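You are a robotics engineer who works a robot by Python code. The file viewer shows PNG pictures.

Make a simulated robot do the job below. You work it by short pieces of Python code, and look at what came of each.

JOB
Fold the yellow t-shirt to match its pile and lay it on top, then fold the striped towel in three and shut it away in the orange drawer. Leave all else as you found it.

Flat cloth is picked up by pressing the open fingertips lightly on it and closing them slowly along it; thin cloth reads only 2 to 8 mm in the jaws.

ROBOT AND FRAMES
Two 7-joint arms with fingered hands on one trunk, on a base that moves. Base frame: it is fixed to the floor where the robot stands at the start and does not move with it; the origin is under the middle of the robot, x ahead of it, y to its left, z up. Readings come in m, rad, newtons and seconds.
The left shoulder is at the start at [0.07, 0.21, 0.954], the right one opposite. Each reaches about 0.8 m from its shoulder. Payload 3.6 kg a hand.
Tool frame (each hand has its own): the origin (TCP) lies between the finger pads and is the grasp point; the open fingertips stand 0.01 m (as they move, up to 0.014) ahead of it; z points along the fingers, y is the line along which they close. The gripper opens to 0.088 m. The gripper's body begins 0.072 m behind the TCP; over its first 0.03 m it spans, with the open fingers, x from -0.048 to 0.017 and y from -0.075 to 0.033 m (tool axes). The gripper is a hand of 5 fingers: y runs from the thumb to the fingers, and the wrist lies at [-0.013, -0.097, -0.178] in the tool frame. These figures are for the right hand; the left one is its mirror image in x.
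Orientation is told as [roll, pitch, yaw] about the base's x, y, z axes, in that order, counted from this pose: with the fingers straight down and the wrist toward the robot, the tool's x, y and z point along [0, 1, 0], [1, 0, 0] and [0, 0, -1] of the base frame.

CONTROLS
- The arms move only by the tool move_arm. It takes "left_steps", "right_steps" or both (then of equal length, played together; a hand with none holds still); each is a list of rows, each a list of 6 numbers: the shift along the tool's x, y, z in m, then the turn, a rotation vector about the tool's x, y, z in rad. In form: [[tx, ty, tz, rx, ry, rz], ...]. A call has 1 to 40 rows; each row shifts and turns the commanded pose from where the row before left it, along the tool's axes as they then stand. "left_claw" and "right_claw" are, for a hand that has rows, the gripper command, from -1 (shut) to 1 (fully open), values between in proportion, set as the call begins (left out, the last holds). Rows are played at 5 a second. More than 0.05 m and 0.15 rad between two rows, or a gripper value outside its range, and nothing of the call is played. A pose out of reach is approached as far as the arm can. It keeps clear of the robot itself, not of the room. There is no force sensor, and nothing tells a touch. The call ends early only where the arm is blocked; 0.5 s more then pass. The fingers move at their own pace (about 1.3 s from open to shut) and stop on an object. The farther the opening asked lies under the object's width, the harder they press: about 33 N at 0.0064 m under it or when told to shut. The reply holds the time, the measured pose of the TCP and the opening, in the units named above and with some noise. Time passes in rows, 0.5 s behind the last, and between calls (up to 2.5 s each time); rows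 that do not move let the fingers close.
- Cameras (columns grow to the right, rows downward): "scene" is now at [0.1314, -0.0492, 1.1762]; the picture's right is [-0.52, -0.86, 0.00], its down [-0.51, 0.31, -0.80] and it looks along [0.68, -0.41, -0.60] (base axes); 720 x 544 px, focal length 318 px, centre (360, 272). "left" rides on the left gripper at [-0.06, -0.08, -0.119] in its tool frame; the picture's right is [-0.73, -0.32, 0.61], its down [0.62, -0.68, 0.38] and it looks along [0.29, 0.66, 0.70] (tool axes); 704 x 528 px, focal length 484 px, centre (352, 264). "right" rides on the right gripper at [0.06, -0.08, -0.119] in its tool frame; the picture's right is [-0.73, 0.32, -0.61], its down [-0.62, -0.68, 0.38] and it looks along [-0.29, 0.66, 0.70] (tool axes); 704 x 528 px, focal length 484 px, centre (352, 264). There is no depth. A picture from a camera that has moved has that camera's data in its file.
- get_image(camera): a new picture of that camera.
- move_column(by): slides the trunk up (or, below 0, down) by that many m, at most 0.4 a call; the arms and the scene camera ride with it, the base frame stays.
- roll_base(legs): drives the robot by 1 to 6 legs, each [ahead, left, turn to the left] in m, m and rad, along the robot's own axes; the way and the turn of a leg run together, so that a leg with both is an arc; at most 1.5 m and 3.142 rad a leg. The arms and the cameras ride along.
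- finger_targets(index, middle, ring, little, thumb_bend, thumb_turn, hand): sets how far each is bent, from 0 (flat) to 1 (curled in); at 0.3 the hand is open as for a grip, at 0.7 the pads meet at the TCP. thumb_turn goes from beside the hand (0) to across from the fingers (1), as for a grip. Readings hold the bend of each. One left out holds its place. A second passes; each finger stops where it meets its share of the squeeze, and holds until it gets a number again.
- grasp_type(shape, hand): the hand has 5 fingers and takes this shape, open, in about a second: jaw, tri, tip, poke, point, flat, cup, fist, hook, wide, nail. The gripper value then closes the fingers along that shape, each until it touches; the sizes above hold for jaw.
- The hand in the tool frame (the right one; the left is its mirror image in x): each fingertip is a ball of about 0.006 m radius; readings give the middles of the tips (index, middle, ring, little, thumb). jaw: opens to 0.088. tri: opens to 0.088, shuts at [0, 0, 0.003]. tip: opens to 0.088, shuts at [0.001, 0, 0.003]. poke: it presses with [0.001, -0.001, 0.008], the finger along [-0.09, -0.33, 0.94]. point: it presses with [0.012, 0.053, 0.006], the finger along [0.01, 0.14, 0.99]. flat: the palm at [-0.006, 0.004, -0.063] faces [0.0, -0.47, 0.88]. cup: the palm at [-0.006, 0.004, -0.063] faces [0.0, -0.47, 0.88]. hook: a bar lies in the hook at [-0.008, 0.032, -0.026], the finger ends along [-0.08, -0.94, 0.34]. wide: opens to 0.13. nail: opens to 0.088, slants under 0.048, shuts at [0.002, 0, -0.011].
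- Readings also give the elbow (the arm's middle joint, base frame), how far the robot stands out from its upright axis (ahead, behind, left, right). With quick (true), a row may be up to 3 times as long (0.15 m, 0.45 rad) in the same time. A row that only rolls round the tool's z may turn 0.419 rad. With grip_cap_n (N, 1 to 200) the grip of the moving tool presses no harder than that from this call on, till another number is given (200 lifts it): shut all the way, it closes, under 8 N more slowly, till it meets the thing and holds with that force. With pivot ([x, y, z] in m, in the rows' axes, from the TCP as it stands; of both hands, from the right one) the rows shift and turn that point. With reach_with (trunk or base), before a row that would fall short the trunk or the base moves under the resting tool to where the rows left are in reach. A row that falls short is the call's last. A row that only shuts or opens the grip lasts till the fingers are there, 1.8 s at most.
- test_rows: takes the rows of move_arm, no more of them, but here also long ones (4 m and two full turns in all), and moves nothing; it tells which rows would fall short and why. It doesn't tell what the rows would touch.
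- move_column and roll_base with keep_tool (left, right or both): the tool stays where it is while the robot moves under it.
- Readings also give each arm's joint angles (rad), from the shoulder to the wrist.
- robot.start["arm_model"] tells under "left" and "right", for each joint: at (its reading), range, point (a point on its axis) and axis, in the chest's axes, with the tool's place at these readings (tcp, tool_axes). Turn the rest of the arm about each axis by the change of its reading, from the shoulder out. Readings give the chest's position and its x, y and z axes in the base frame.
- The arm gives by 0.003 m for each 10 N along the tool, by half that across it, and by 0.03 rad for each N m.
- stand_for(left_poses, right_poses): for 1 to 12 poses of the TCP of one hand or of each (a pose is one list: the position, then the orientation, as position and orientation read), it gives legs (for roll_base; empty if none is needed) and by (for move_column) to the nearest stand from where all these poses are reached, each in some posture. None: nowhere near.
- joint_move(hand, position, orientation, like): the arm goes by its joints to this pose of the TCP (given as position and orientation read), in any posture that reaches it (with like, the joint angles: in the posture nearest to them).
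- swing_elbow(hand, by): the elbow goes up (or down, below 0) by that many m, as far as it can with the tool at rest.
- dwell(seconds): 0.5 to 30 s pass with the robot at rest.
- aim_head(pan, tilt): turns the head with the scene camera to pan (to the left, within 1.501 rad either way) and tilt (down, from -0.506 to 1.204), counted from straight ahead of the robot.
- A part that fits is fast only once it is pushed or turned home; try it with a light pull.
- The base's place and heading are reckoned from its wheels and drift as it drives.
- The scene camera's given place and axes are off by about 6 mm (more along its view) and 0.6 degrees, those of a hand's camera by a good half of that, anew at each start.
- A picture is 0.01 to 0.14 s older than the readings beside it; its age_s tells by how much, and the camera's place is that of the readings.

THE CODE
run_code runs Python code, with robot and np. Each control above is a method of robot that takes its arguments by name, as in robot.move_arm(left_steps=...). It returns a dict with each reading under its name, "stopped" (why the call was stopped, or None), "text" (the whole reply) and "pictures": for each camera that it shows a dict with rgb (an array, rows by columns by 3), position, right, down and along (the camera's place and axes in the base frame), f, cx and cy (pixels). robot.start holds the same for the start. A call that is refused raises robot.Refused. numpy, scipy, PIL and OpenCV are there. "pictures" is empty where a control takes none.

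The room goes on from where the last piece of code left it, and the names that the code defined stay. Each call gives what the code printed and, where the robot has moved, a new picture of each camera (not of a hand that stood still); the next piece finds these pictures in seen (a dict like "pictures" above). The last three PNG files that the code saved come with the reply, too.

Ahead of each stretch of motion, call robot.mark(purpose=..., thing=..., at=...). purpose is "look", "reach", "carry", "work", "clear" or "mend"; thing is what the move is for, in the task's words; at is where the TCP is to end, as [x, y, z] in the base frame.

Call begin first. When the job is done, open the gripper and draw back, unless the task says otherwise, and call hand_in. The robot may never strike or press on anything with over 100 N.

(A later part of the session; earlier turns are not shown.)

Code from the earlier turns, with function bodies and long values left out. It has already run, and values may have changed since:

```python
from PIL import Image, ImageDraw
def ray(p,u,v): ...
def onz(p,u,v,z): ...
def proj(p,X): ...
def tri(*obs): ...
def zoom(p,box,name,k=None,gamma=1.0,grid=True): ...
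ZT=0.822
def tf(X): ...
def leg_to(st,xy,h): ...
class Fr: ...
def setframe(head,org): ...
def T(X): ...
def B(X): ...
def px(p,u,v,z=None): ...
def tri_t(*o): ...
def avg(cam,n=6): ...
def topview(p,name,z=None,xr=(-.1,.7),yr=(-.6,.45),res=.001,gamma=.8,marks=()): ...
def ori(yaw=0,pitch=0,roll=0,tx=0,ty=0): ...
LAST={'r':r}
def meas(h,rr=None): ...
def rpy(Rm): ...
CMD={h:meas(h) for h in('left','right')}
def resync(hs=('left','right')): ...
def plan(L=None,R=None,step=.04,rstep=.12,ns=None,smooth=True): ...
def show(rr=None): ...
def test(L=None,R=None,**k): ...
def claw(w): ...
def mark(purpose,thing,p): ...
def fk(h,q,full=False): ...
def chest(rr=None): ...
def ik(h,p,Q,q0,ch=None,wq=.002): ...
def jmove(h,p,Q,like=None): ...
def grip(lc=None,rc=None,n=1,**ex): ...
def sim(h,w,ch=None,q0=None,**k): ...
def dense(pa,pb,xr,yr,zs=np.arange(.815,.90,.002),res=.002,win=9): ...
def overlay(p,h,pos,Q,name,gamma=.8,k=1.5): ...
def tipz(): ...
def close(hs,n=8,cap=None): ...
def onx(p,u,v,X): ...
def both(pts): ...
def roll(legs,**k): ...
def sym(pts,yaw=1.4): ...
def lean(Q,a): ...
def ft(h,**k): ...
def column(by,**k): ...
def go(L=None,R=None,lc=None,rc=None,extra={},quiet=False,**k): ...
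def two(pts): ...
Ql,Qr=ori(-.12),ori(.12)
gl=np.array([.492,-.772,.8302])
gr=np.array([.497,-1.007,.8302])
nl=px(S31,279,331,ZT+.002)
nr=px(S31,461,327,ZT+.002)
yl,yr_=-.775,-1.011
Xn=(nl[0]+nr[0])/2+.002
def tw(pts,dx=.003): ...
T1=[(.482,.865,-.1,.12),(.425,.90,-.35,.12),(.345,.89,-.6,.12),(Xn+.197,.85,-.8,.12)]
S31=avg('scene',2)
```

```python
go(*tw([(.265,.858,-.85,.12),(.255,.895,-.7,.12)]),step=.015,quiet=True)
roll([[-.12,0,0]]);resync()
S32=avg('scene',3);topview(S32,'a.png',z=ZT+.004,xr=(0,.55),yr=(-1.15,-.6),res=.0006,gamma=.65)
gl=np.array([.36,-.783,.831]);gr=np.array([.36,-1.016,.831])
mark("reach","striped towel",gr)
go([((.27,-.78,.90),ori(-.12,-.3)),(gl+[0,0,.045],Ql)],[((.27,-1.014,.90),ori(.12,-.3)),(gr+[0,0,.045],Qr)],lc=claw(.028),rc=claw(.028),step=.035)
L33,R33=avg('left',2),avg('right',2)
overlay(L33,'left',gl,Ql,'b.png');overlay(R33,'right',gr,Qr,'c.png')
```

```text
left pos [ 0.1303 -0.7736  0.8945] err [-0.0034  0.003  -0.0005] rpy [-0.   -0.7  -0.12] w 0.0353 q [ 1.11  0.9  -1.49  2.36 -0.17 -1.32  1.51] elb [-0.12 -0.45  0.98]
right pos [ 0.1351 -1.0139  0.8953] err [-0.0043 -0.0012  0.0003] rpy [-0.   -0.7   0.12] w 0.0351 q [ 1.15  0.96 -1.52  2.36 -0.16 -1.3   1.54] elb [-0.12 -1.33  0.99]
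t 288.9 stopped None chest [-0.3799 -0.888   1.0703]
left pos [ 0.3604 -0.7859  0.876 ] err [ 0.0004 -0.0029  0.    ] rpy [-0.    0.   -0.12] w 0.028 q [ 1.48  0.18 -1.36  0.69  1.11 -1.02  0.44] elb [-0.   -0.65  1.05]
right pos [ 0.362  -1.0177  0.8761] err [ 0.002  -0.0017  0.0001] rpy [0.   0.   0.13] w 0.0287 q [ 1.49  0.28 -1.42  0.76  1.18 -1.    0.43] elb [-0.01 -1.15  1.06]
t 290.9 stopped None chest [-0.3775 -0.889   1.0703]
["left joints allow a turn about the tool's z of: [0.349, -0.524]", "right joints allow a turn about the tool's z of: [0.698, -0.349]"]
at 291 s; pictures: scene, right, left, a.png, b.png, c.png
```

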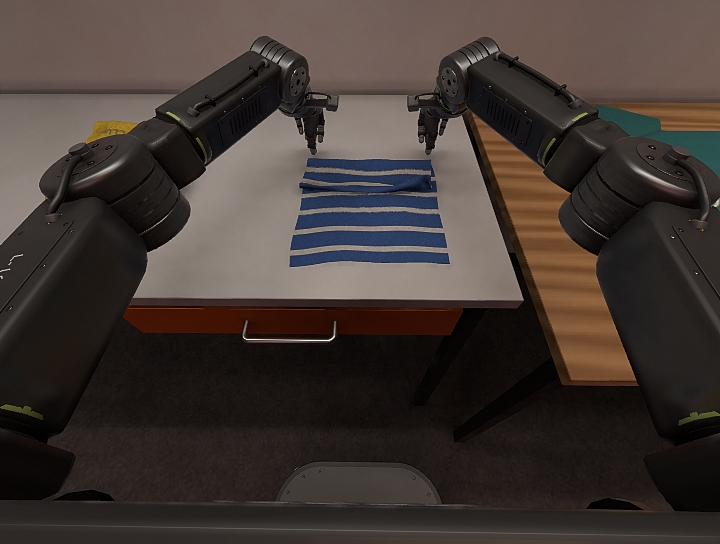

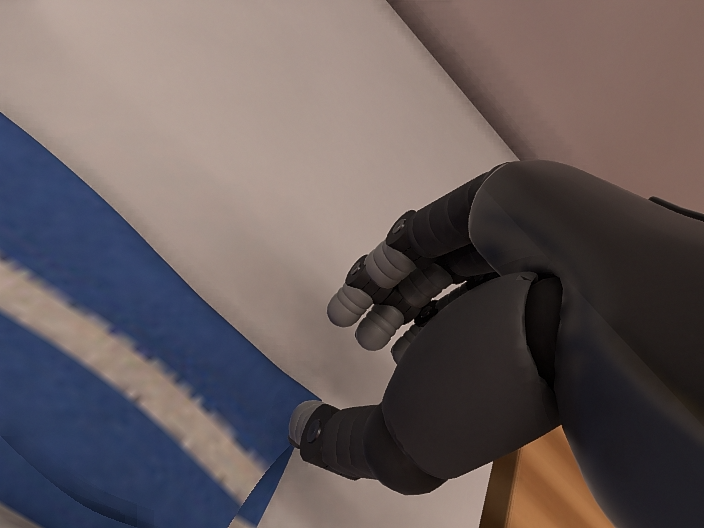

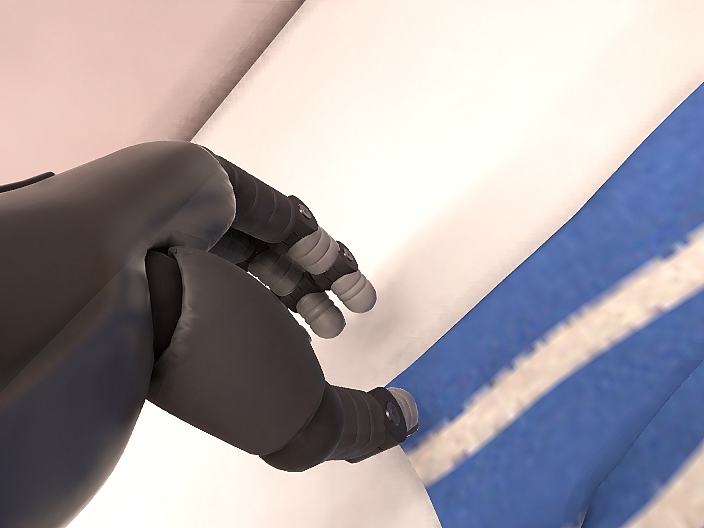

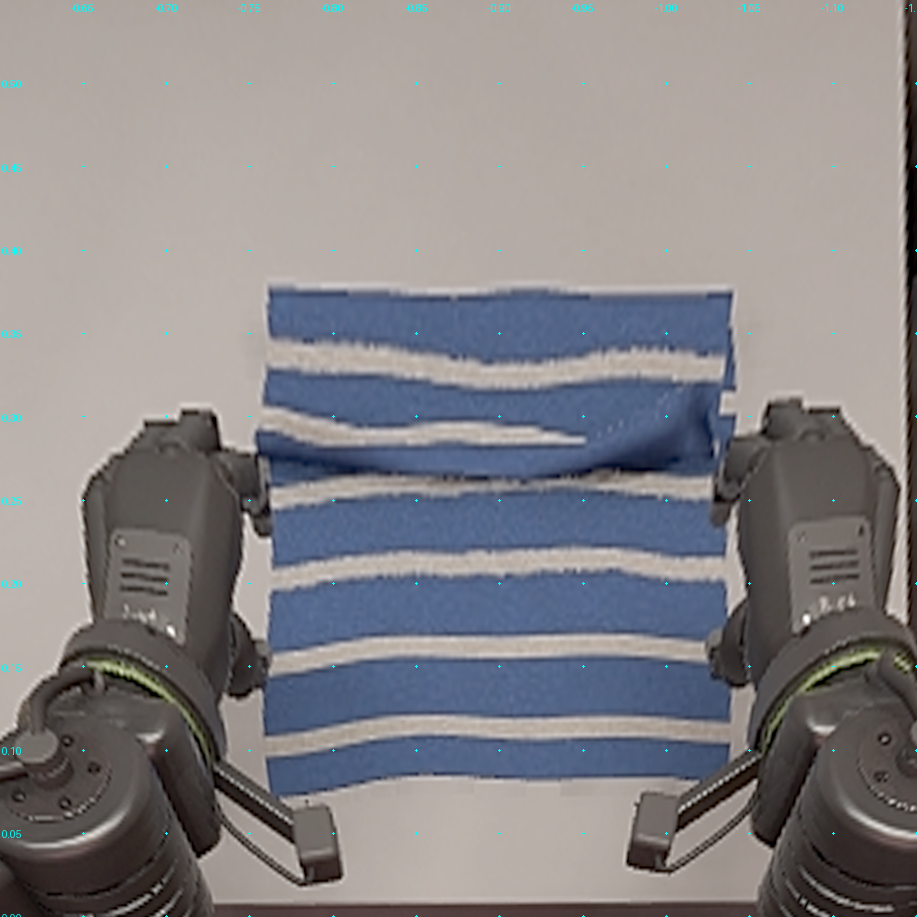

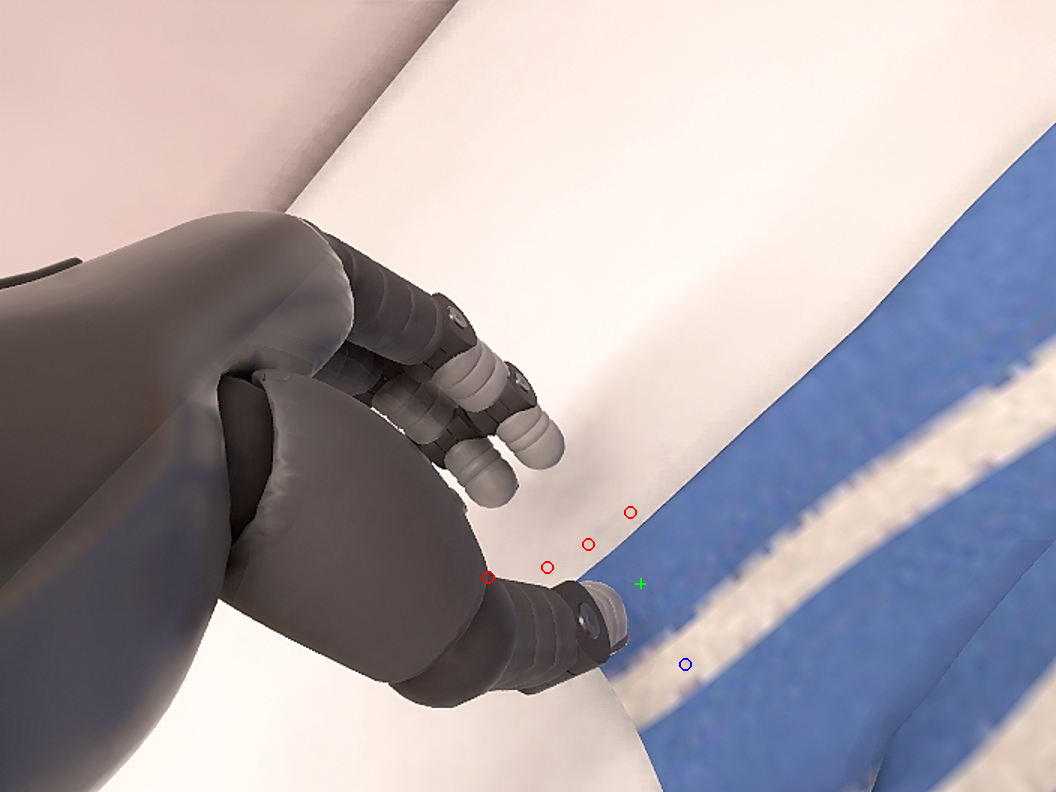

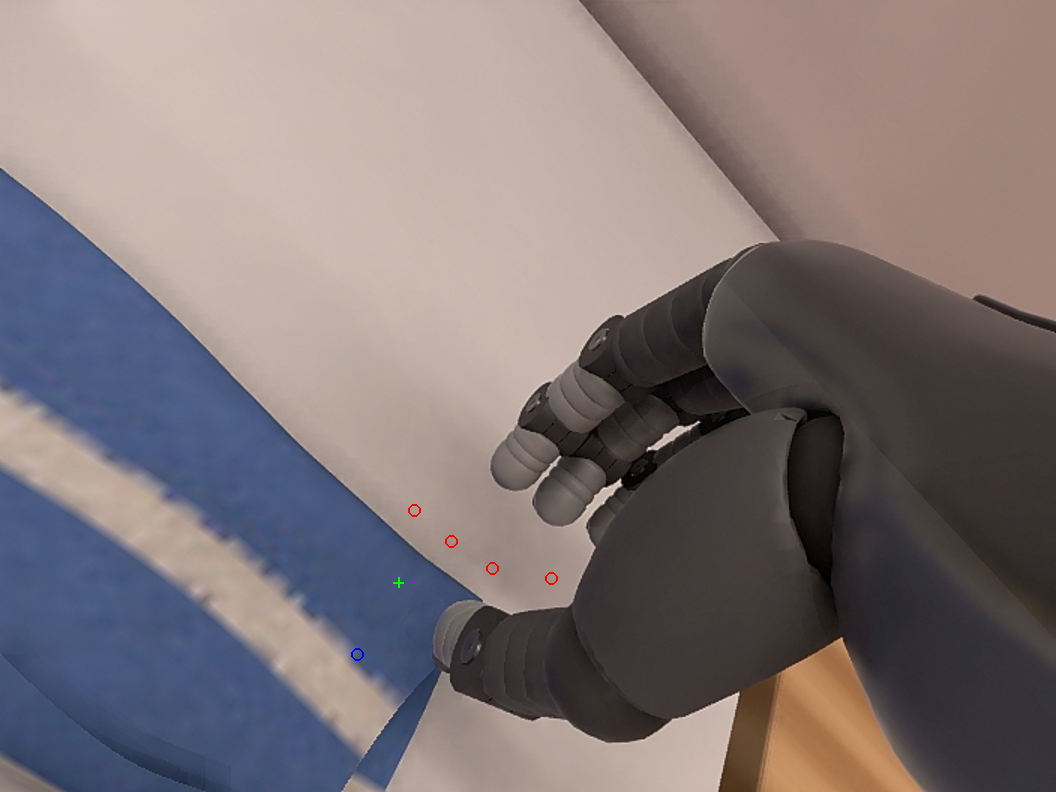

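```python
gl=np.array([.362,-.781,.8302]);gr=np.array([.357,-1.016,.8302])
go([gl],[gr],step=.016,quiet=True);tipz()
go([gl-[.006,0,0],None],[gr-[.006,0,0],None],lc=-1,rc=-1,ns=[3,4],extra={'grip_cap_n':10});tipz()
print(LAST['r']['left_fingertips'],LAST['r']['right_fingertips'])
```

```text
left tip bottoms [0.8225 0.8217 0.8253 0.8356 0.8231] bend [0.57, 0.57, 0.57, 0.57, 0.58, 1.0]
right tip bottoms [0.8217 0.8224 0.8238 0.8343 0.8226] bend [0.58, 0.57, 0.57, 0.57, 0.57, 1.0]
left pos [ 0.3568 -0.785   0.831 ] err [ 0.0008 -0.004   0.0008] rpy [-0.    0.   -0.12] w 0.0004 q [ 1.4   0.18 -1.37  0.7   1.07 -0.95  0.46] elb [-0.01 -0.65  1.03]
right pos [ 0.353  -1.0151  0.8321] err [0.002  0.0009 0.0019] rpy [0.01 0.   0.12] w 0.0002 q [ 1.43  0.31 -1.48  0.82  1.15 -0.92  0.51] elb [-0.01 -1.16  1.03]
t 294.0 stopped None chest [-0.3795 -0.8888  1.0691]
["left joints allow a turn about the tool's z of: [0.349, -0.524]", "right joints allow a turn about the tool's z of: [0.873, -0.524]"]
left tip bottoms [0.8226 0.82   0.8243 0.835  0.8226] bend [0.71, 0.7, 0.72, 0.72, 0.68, 1.0]
right tip bottoms [0.8224 0.8223 0.8261 0.8364 0.8232] bend [0.7, 0.7, 0.72, 0.72, 0.68, 1.0]
[[-0.0061, 0.0007, 0.0024], [0.0092, 0.0049, 0.005], [0.0237, -0.0022, 0.0007], [0.0365, -0.0006, -0.0101], [-0.0003, -0.01, 0.0024]] [[0.0061, 0.0027, 0.0037], [-0.0087, 0.0044, 0.0037], [-0.023, -0.0023, -0.0002], [-0.0359, 0.0006, -0.0106], [0.0007, -0.0087, 0.0029]]
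at 294 s; pictures: scene, right, left
```

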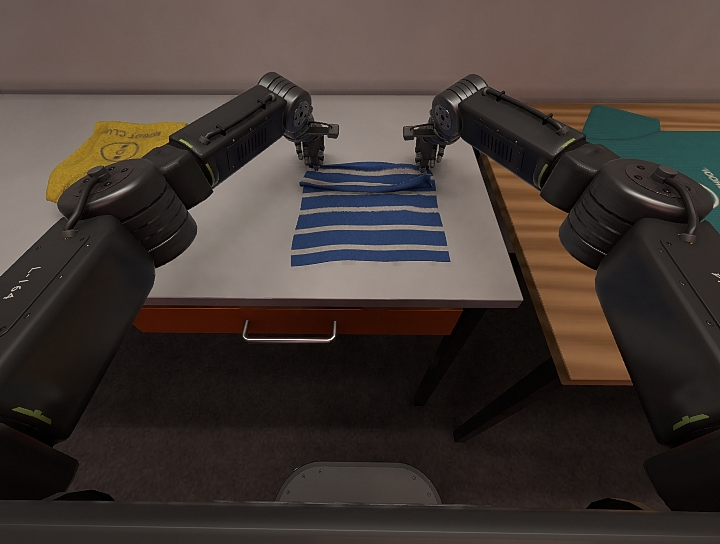

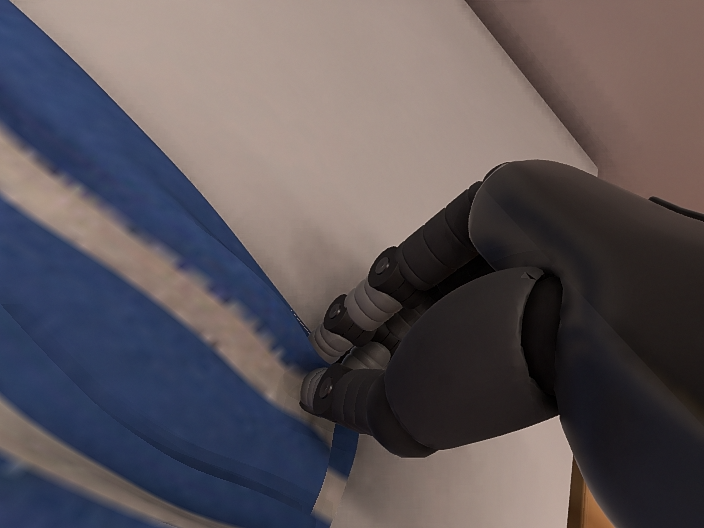

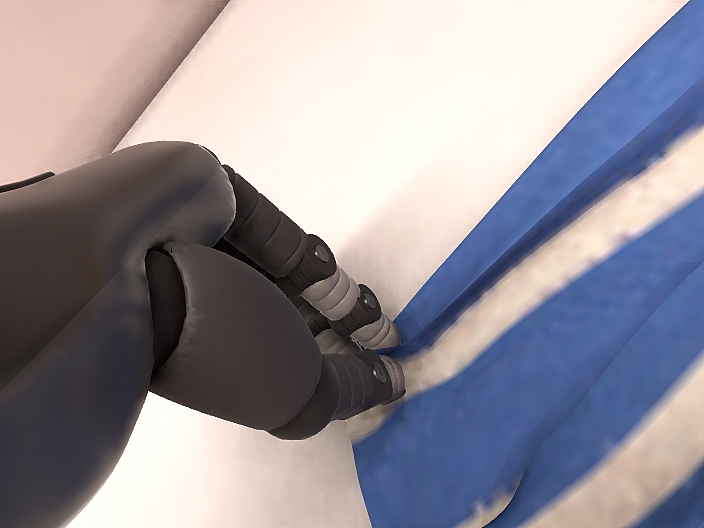

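```python
for h in CMD:CMD[h]=(np.r_[meas(h)[0][:2],CMD[h][0][2]],CMD[h][1])
yl,yr_=-.784,-1.016
def tw(pts,dx=0): return [((x-dx,yl,z),ori(-yw,pt)) for x,z,pt,yw in pts],[((x+dx,yr_,z),ori(yw,pt)) for x,z,pt,yw in pts]
T2=[(.345,.865,-.1,.12),(.30,.92,-.3,.12),(.225,.968,-.55,.12)]
mark("work","striped towel",(.10,yr_,.85))
go(*tw(T2),step=.018)
S34=avg('scene',3);zoom(S34,(260,110,480,290),'a.png',gamma=.6)
```

```text
left pos [ 0.2244 -0.7813  0.9679] err [-0.0006  0.0027 -0.0001] rpy [ 0.   -0.55 -0.12] w 0.0004 q [ 1.42  0.76 -1.4   2.02  0.39 -1.2   1.28] elb [-0.07 -0.48  1.04]
right pos [ 0.2249 -1.0174  0.9673] err [-0.0001 -0.0014 -0.0007] rpy [ 0.   -0.55  0.11] w 0.0002 q [ 1.46  0.86 -1.44  2.05  0.4  -1.14  1.3 ] elb [-0.09 -1.31  1.05]
t 297.2 stopped None chest [-0.3778 -0.8886  1.0705]
["left joints allow a turn about the tool's z of: [0.873, -0.349]", "right joints allow a turn about the tool's z of: [0.349, -0.873]"]
at 298 s; pictures: scene, right, left, a.png
```

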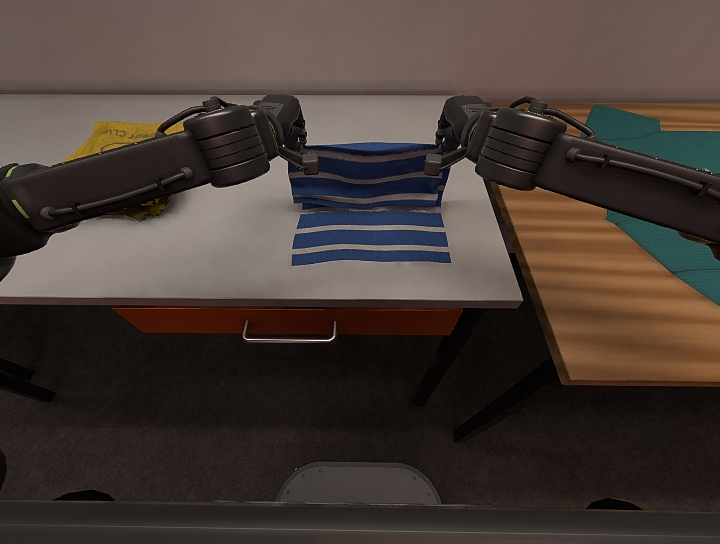

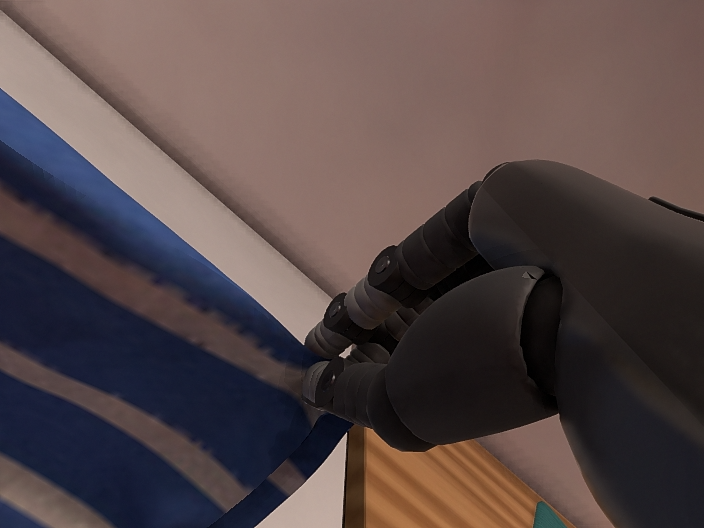

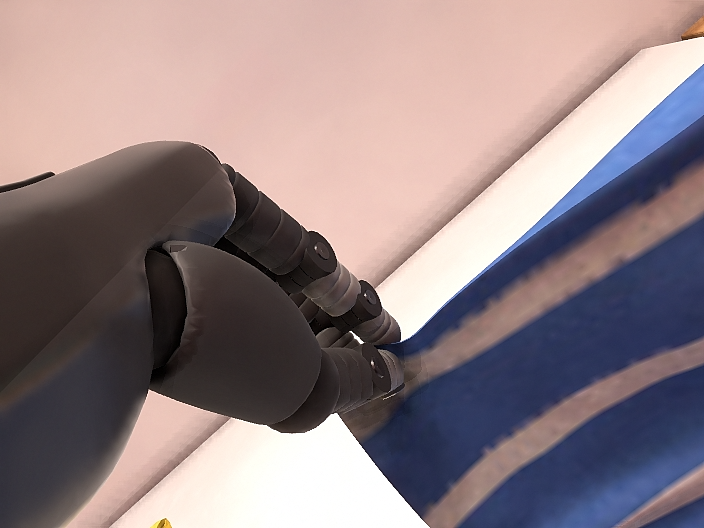

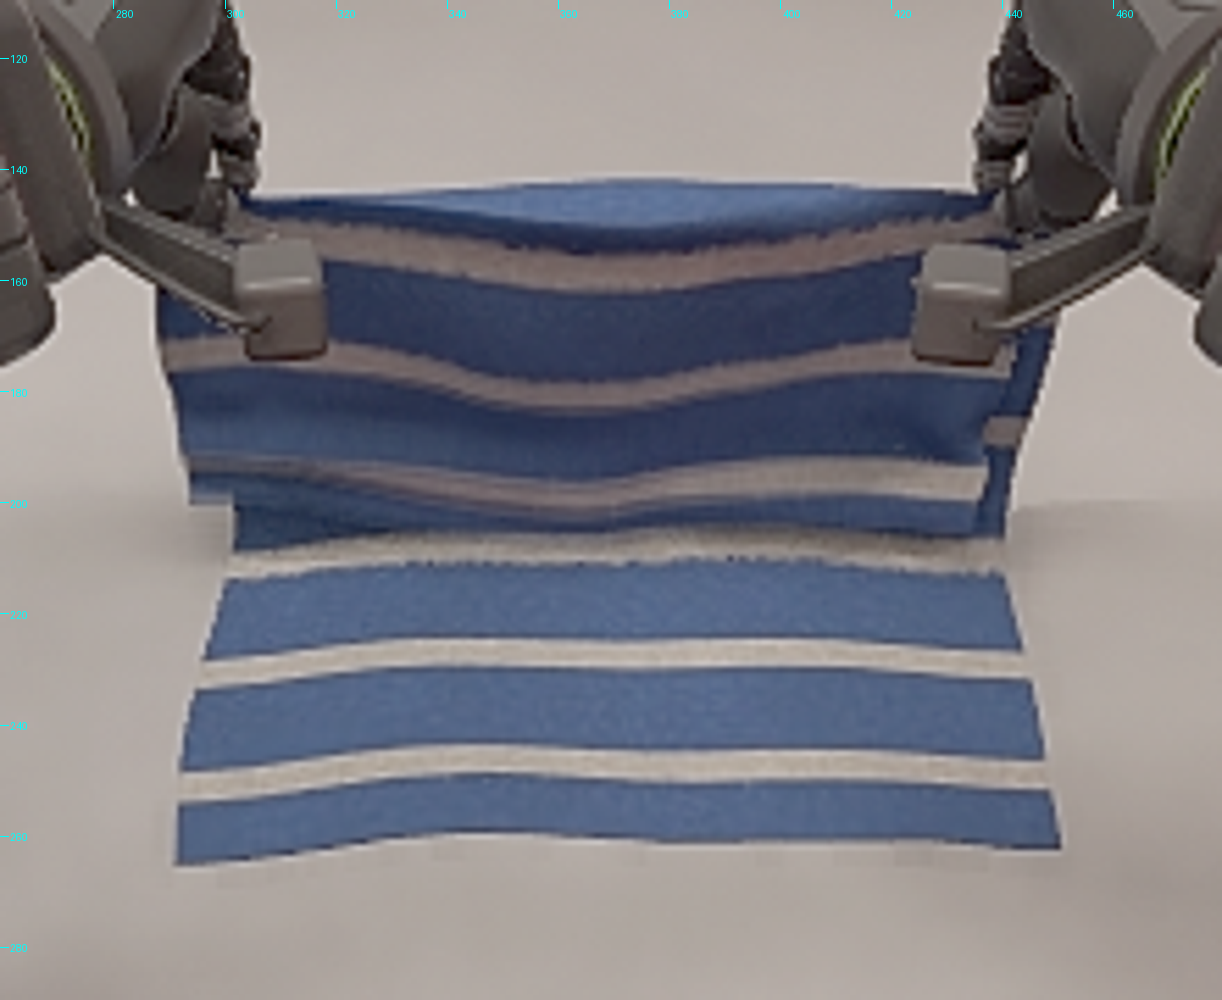

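```python
show()
```

```text
left pos [ 0.2244 -0.7813  0.9679] err [-0.0006  0.0027 -0.0001] rpy [ 0.   -0.55 -0.12] w 0.0004 q [ 1.42  0.76 -1.4   2.02  0.39 -1.2   1.28] elb [-0.07 -0.48  1.04]
right pos [ 0.2249 -1.0174  0.9673] err [-0.0001 -0.0014 -0.0007] rpy [ 0.   -0.55  0.11] w 0.0002 q [ 1.46  0.86 -1.44  2.05  0.4  -1.14  1.3 ] elb [-0.09 -1.31  1.05]
t 297.2 stopped None chest [-0.3778 -0.8886  1.0705]
["left joints allow a turn about the tool's z of: [0.873, -0.349]", "right joints allow a turn about the tool's z of: [0.349, -0.873]"]
at 298 s; pictures: none, as the robot has not moved
```

```python
s=avg('scene',4);l_=avg('left',2);r_=avg('right',2)
Image.fromarray(s['rgb']).resize((1440,1088),Image.BICUBIC).save('s.png')
Image.fromarray(np.hstack([l_['rgb'],r_['rgb']])).save('h.png')
```

```text
at 298 s; pictures: s.png, h.png
```

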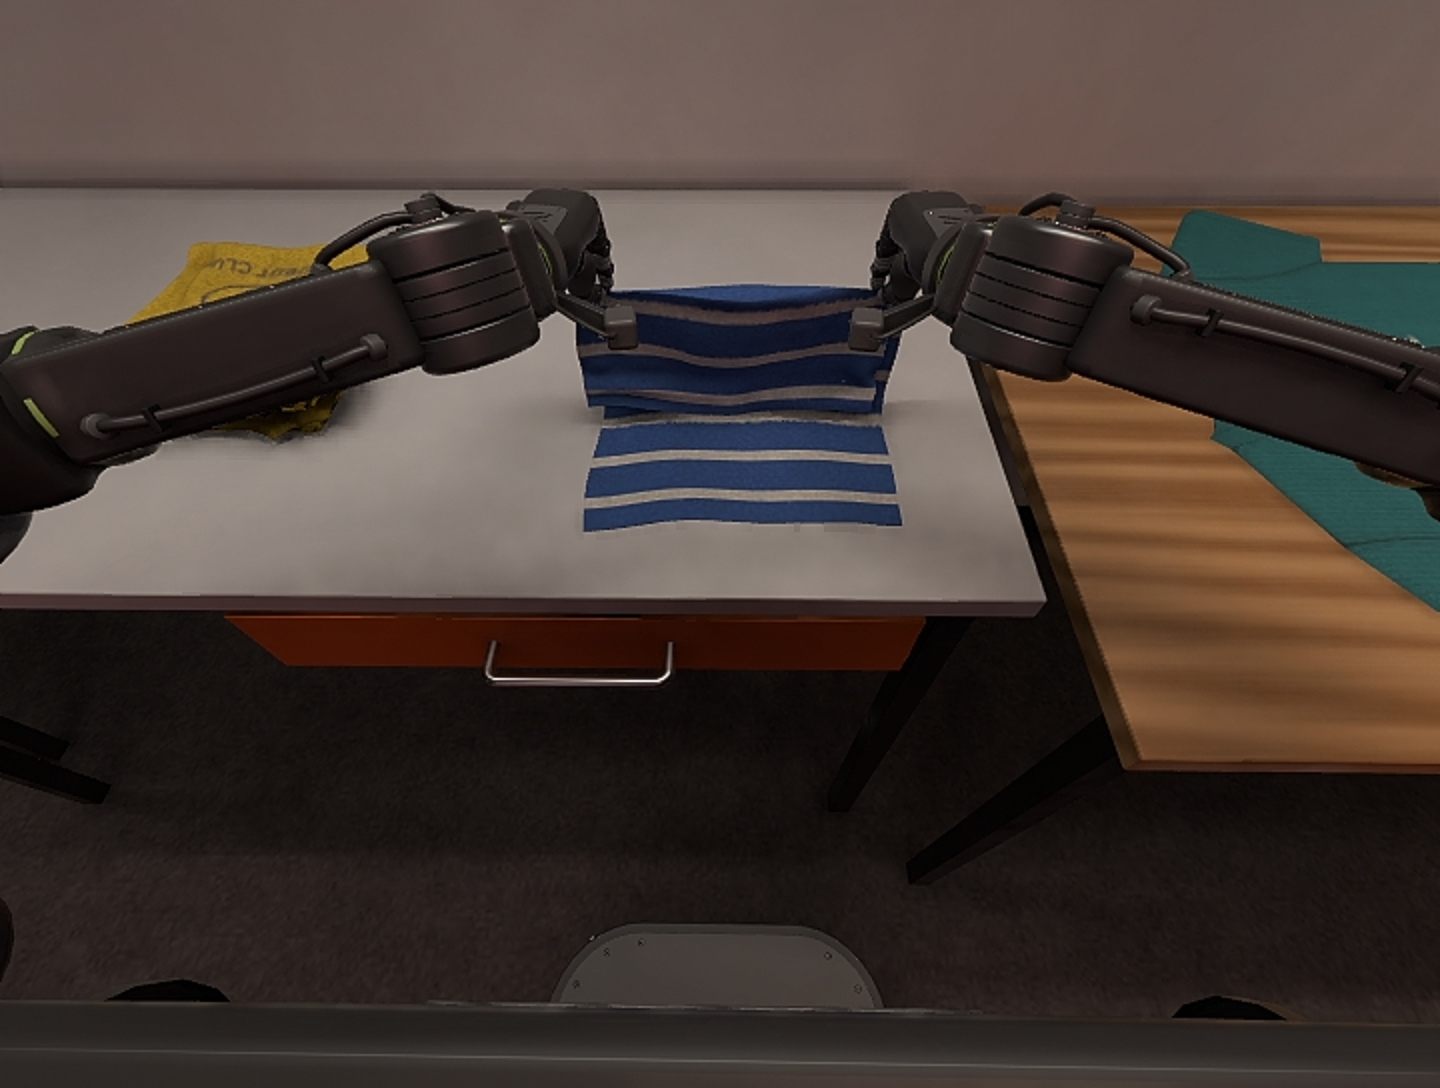

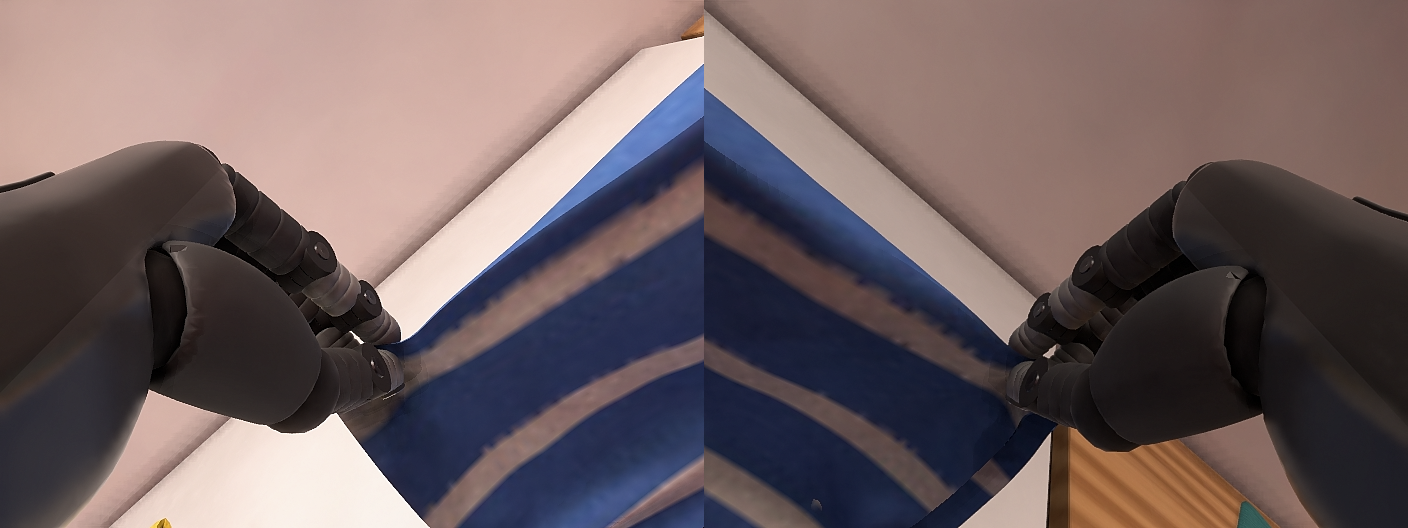

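```python
zoom(s,(270,125,470,285),'z.png',gamma=.7)
for uv in [(292,265),(451,262),(370,260),(299,214),(441,212)]: print(uv,px(s,*uv))
for uv in [(294,203),(441,206),(370,206)]:
    print(uv,[onx(s,*uv,X).round(3) for X in (.19,.21,.23)])
```

```text
(292, 265) [ 0.0778 -0.7651  0.822 ]
(451, 262) [ 0.0874 -1.0426  0.822 ]
(370, 260) [ 0.0902 -0.9008  0.822 ]
(299, 214) [ 0.2027 -0.762   0.822 ]
(441, 212) [ 0.2114 -1.0419  0.822 ]
(294, 203) [array([ 0.19 , -0.761,  0.862]), array([ 0.21 , -0.755,  0.844]), array([ 0.23 , -0.749,  0.826])]
(441, 206) [array([ 0.19 , -1.032,  0.858]), array([ 0.21 , -1.038,  0.839]), array([ 0.23 , -1.045,  0.821])]
(370, 206) [array([ 0.19 , -0.901,  0.856]), array([ 0.21 , -0.901,  0.838]), array([ 0.23 , -0.902,  0.819])]
at 298 s; pictures: z.png
```

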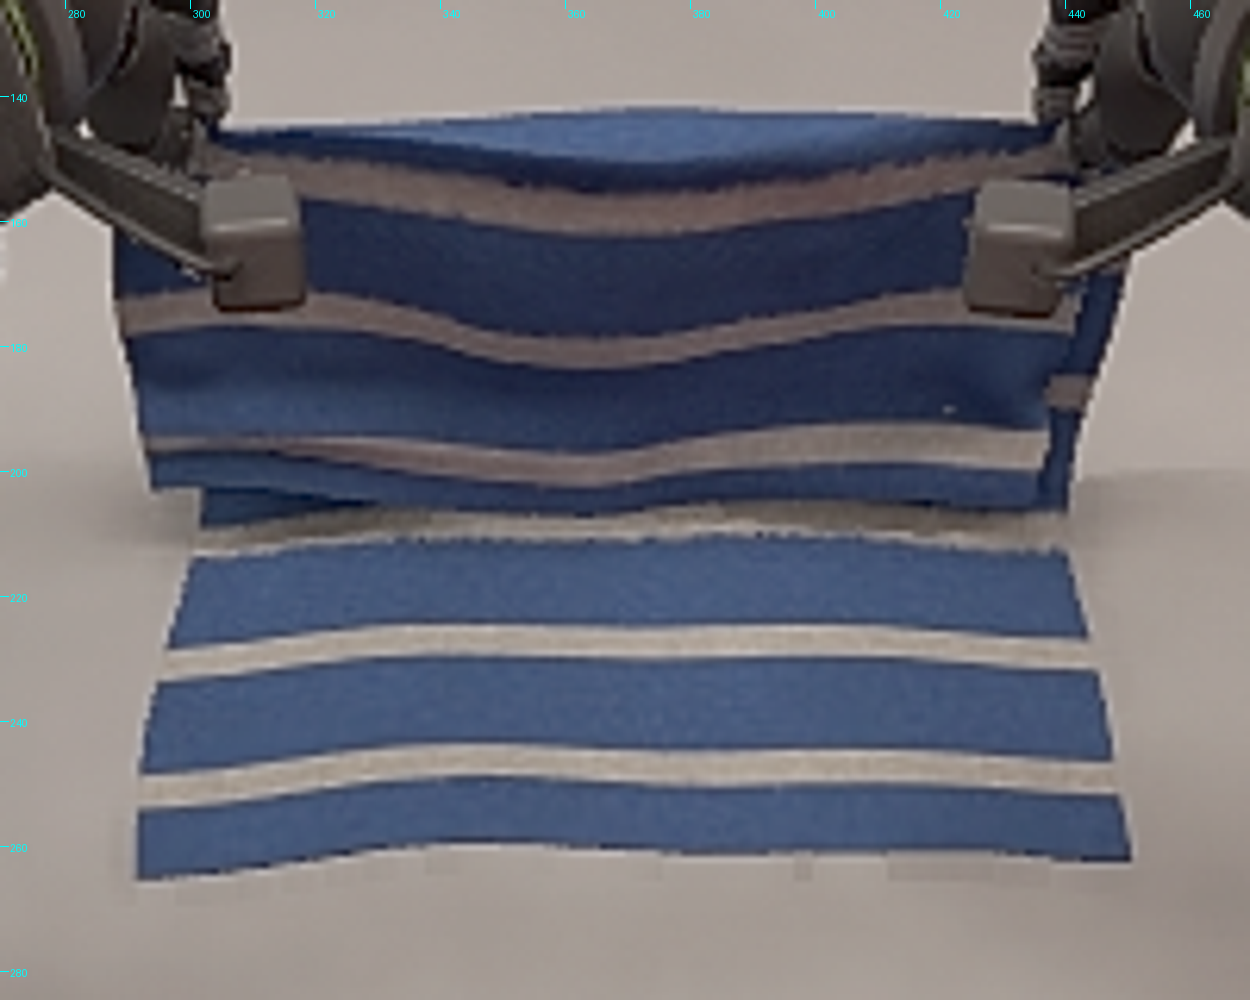

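```python
mark('work','striped towel',(0.165,-0.9,0.93))
L,R=tw([(0.205,0.954,-0.6,.12),(0.165,0.928,-0.7,.12)])
go(L,R,step=.014)
s=avg('scene',4);zoom(s,(260,125,480,300),'z.png',gamma=.7)
```

```text
left pos [ 0.164  -0.7822  0.927 ] err [-0.001   0.0018 -0.001 ] rpy [ 0.   -0.7  -0.12] w 0.0004 q [ 1.25  0.85 -1.47  2.27 -0.01 -1.3   1.48] elb [-0.1  -0.47  1.  ]
right pos [ 0.1642 -1.0163  0.9277] err [-0.0008 -0.0003 -0.0003] rpy [-0.   -0.7   0.12] w 0.0002 q [ 1.28  0.96 -1.5   2.3  -0.02 -1.24  1.51] elb [-0.11 -1.33  1.01]
t 300.1 stopped None chest [-0.3783 -0.8886  1.0701]
["left joints allow a turn about the tool's z of: [1.396, 0.0]", "right joints allow a turn about the tool's z of: [0.175, -1.222]"]
at 301 s; pictures: scene, right, left, z.png
```

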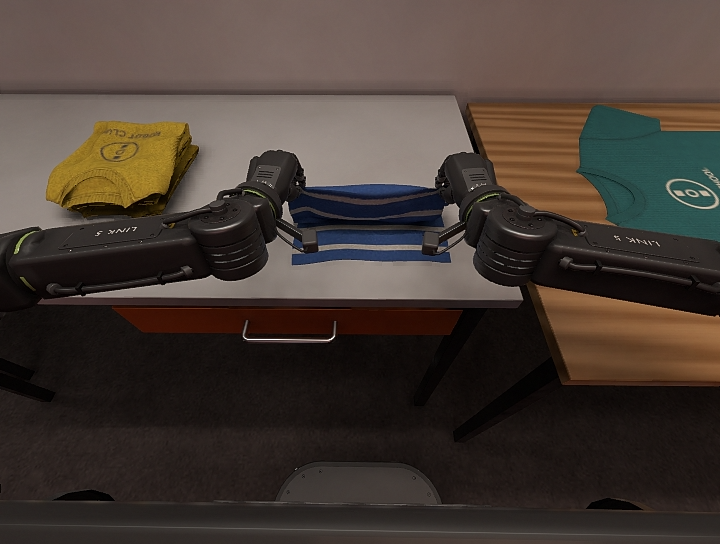

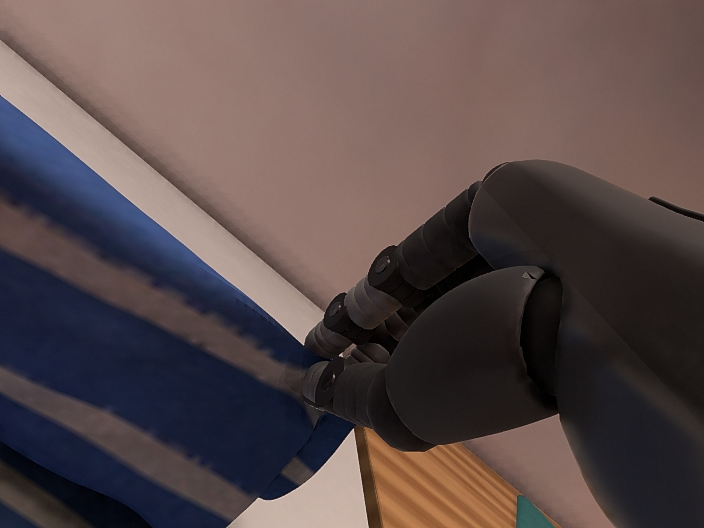

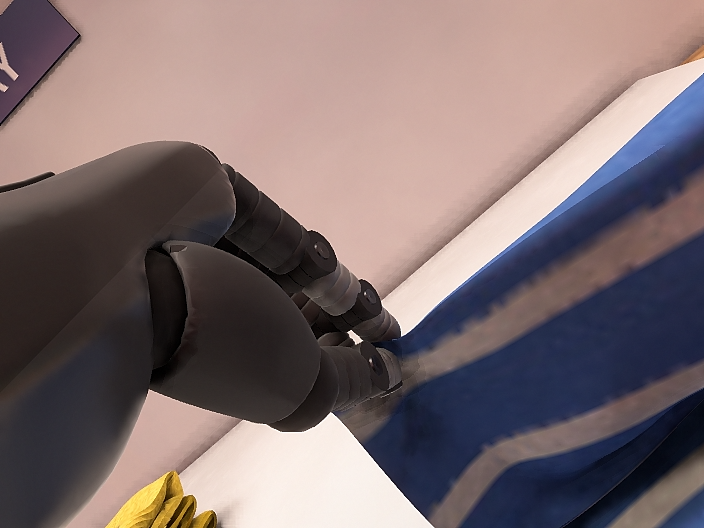

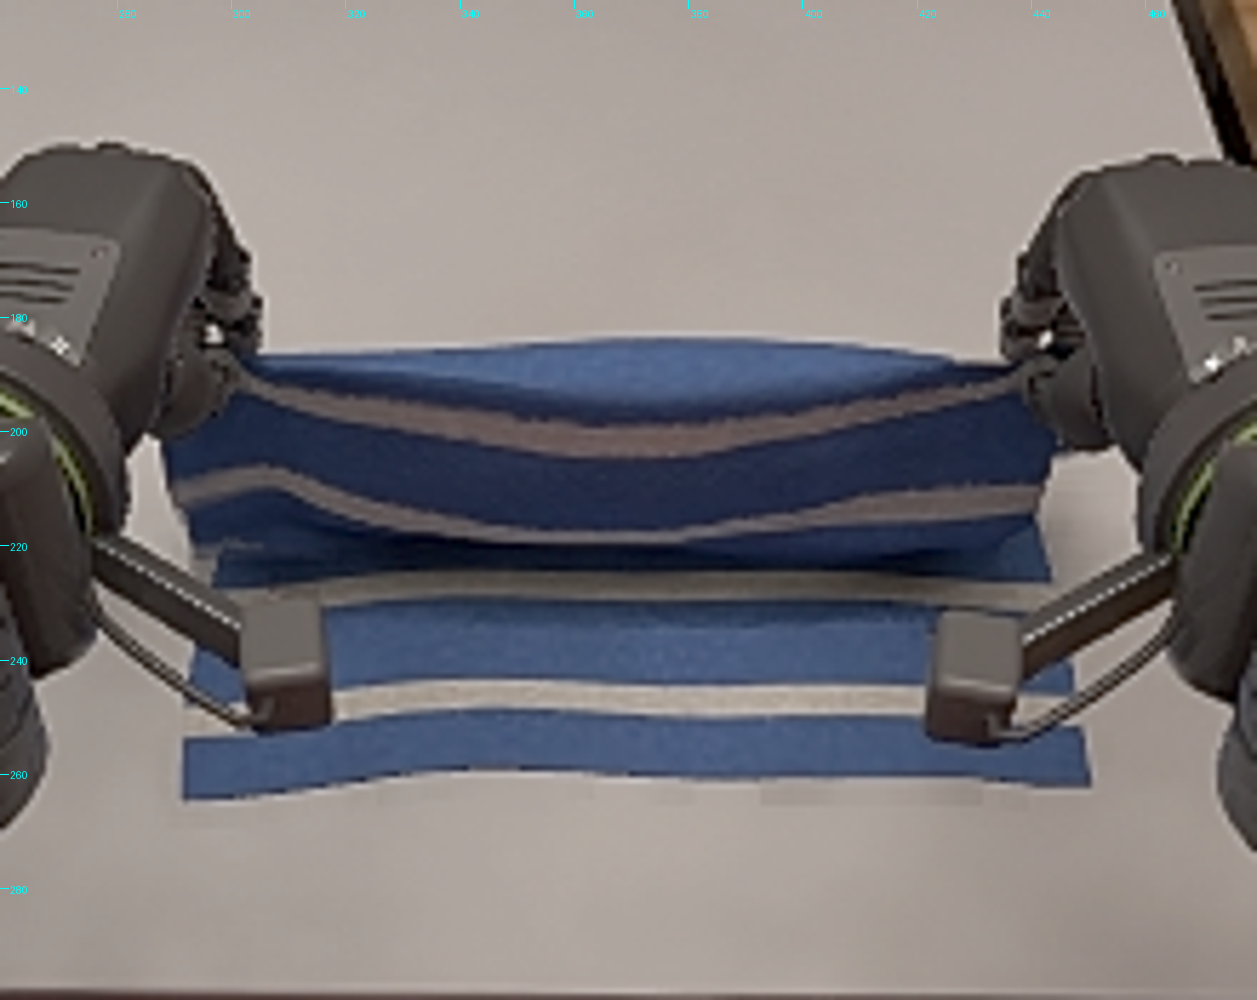

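```python
yl,yr_=-0.782,-1.019
mark('work','striped towel',(0.10,-0.9,0.852))
L,R=tw([(0.128,0.893,-0.8,.12),(0.103,0.853,-0.85,.12)])
test(L,R,step=.014)
go(L,R,step=.014)
tipz()
s=avg('scene',4);zoom(s,(260,150,480,320),'z.png',gamma=.7)
```

```text
8 rows: every row is in reach
left fingertips at the last pose, as now bent (base frame): [[0.711, -0.292, 0.852], [0.722, -0.283, 0.852], [0.732, -0.271, 0.851], [0.74, -0.258, 0.859], [0.711, -0.282, 0.844]]
right fingertips at the last pose, as now bent (base frame): [[0.539, -0.439, 0.853], [0.529, -0.45, 0.853], [0.515, -0.455, 0.851], [0.502, -0.461, 0.86], [0.53, -0.436, 0.846]]
left pos [ 0.1014 -0.78    0.8521] err [-0.0016  0.002  -0.0009] rpy [ 0.01 -0.85 -0.12] w 0.0004 q [ 0.86  0.88 -1.52  2.35 -0.61 -1.33  1.59] elb [-0.15 -0.46  0.93]
right pos [ 0.1018 -1.0199  0.8516] err [-0.0012 -0.0009 -0.0014] rpy [ 0.01 -0.85  0.12] w 0.0002 q [ 0.92  0.99 -1.6   2.37 -0.62 -1.31  1.69] elb [-0.15 -1.33  0.95]
t 302.7 stopped None chest [-0.3784 -0.8891  1.0694]
["left joints allow a turn about the tool's z of: [1.92, -1.047]", "right joints allow a turn about the tool's z of: [1.222, -1.745]"]
left tip bottoms [0.8454 0.8449 0.8441 0.8525 0.8387] bend [0.7, 0.71, 0.72, 0.72, 0.7, 1.0]
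right tip bottoms [0.8466 0.8464 0.8439 0.8529 0.8391] bend [0.69, 0.7, 0.72, 0.72, 0.7, 1.0]
at 303 s; pictures: scene, right, left, z.png
```

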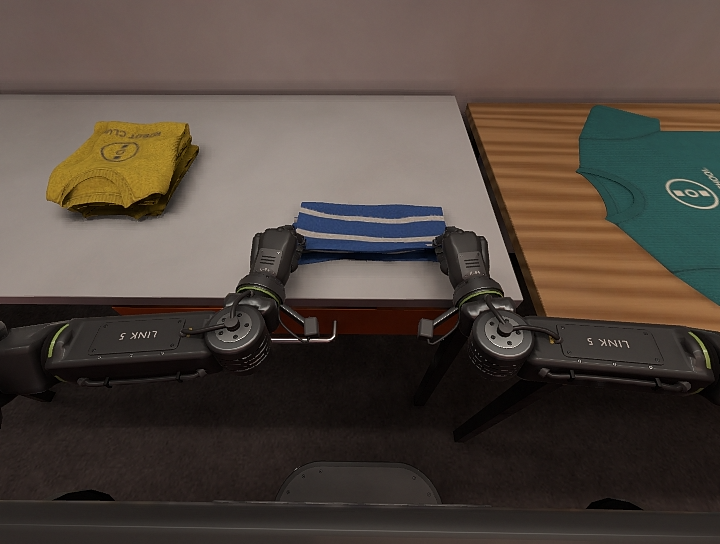

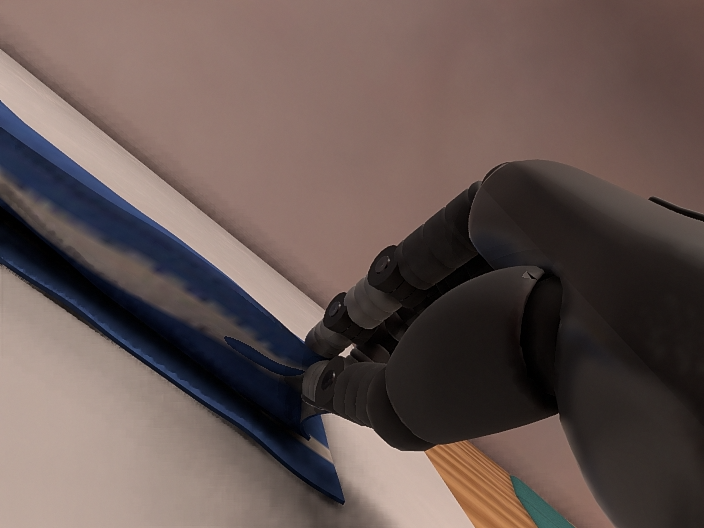

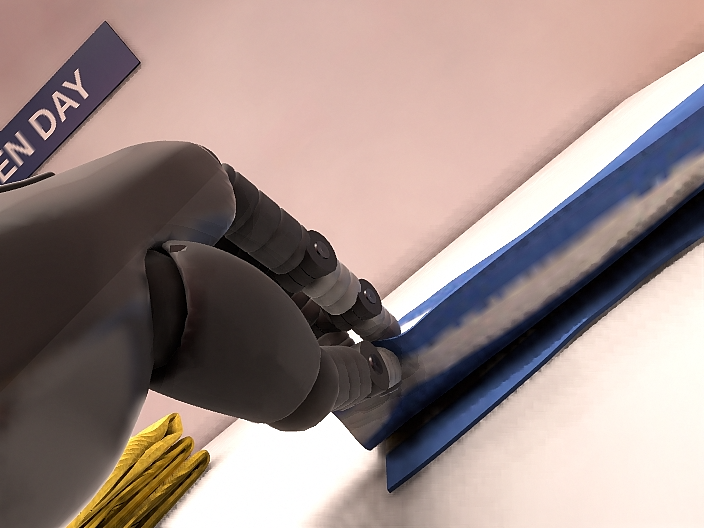

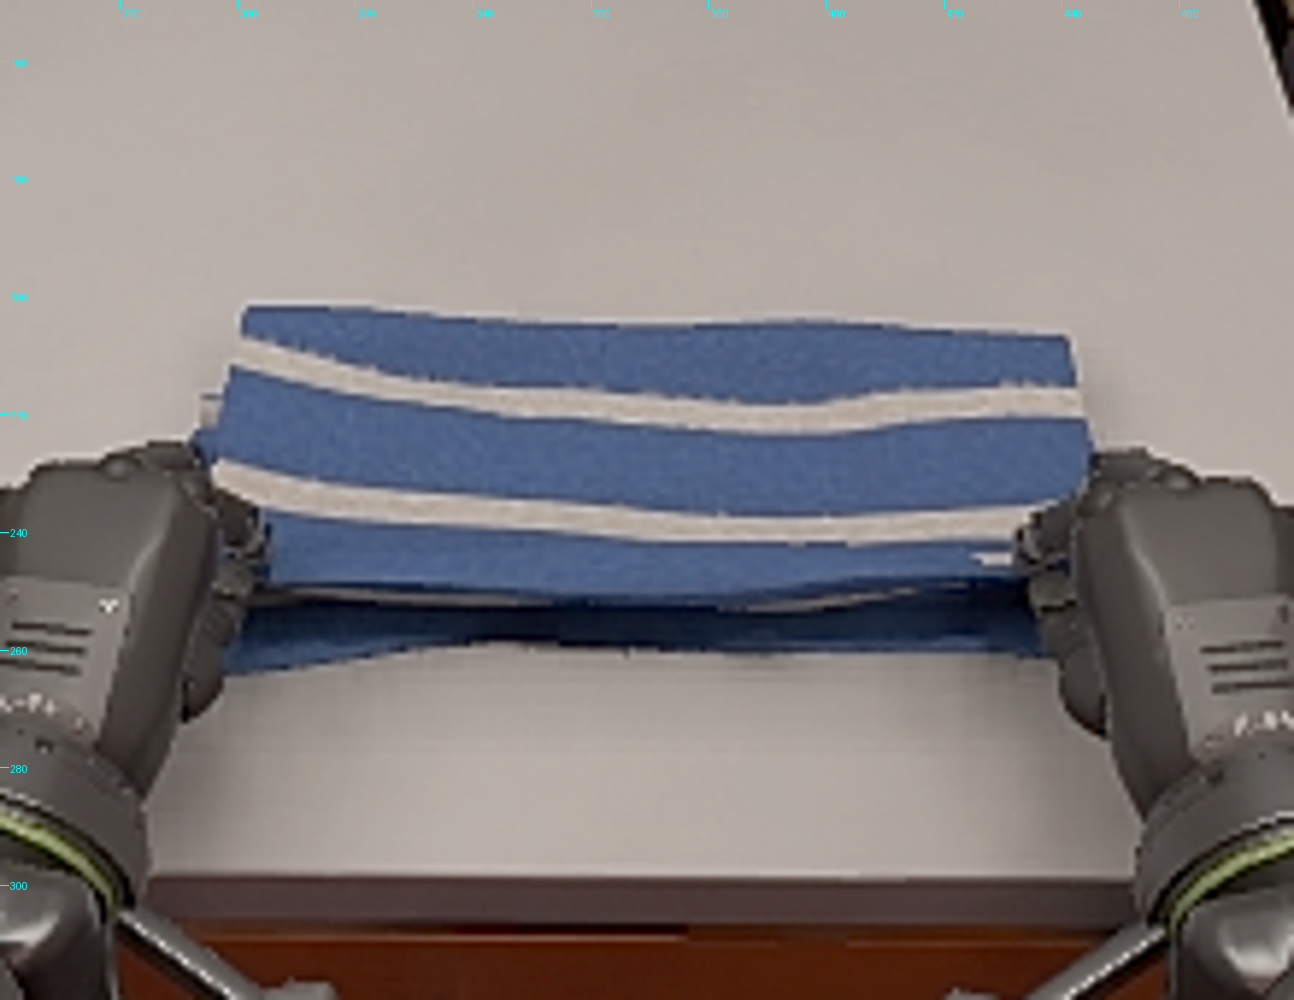

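```python
for uv,z in [((370,252),.84),((330,250),.845),((420,250),.845),((301,202),.845),((441,207),.84),((370,205),.835),((370,260),.823),((300,264),.823),((435,261),.823)]: print(uv,px(s,*uv,z).round(3))
l_=avg('left',2);r_=avg('right',2)
print(px(l_,388,491,.823),px(r_,344,503,.823))
zoom(l_,(300,200,704,528),'zl.png',gamma=.7);zoom(r_,(0,150,400,528),'zr.png',gamma=.7)
```

```text
(370, 252) [ 0.093 -0.9    0.84 ]
(330, 250) [ 0.092 -0.832  0.845]
(420, 250) [ 0.094 -0.986  0.845]
(301, 202) [ 0.211 -0.768  0.845]
(441, 207) [ 0.206 -1.038  0.84 ]
(370, 205) [ 0.215 -0.901  0.835]
(370, 260) [ 0.089 -0.901  0.823]
(300, 264) [ 0.079 -0.779  0.823]
(435, 261) [ 0.088 -1.015  0.823]
[ 0.0772 -0.7686  0.823 ] [ 0.0826 -1.0416  0.823 ]
at 303 s; pictures: zl.png, zr.png
```

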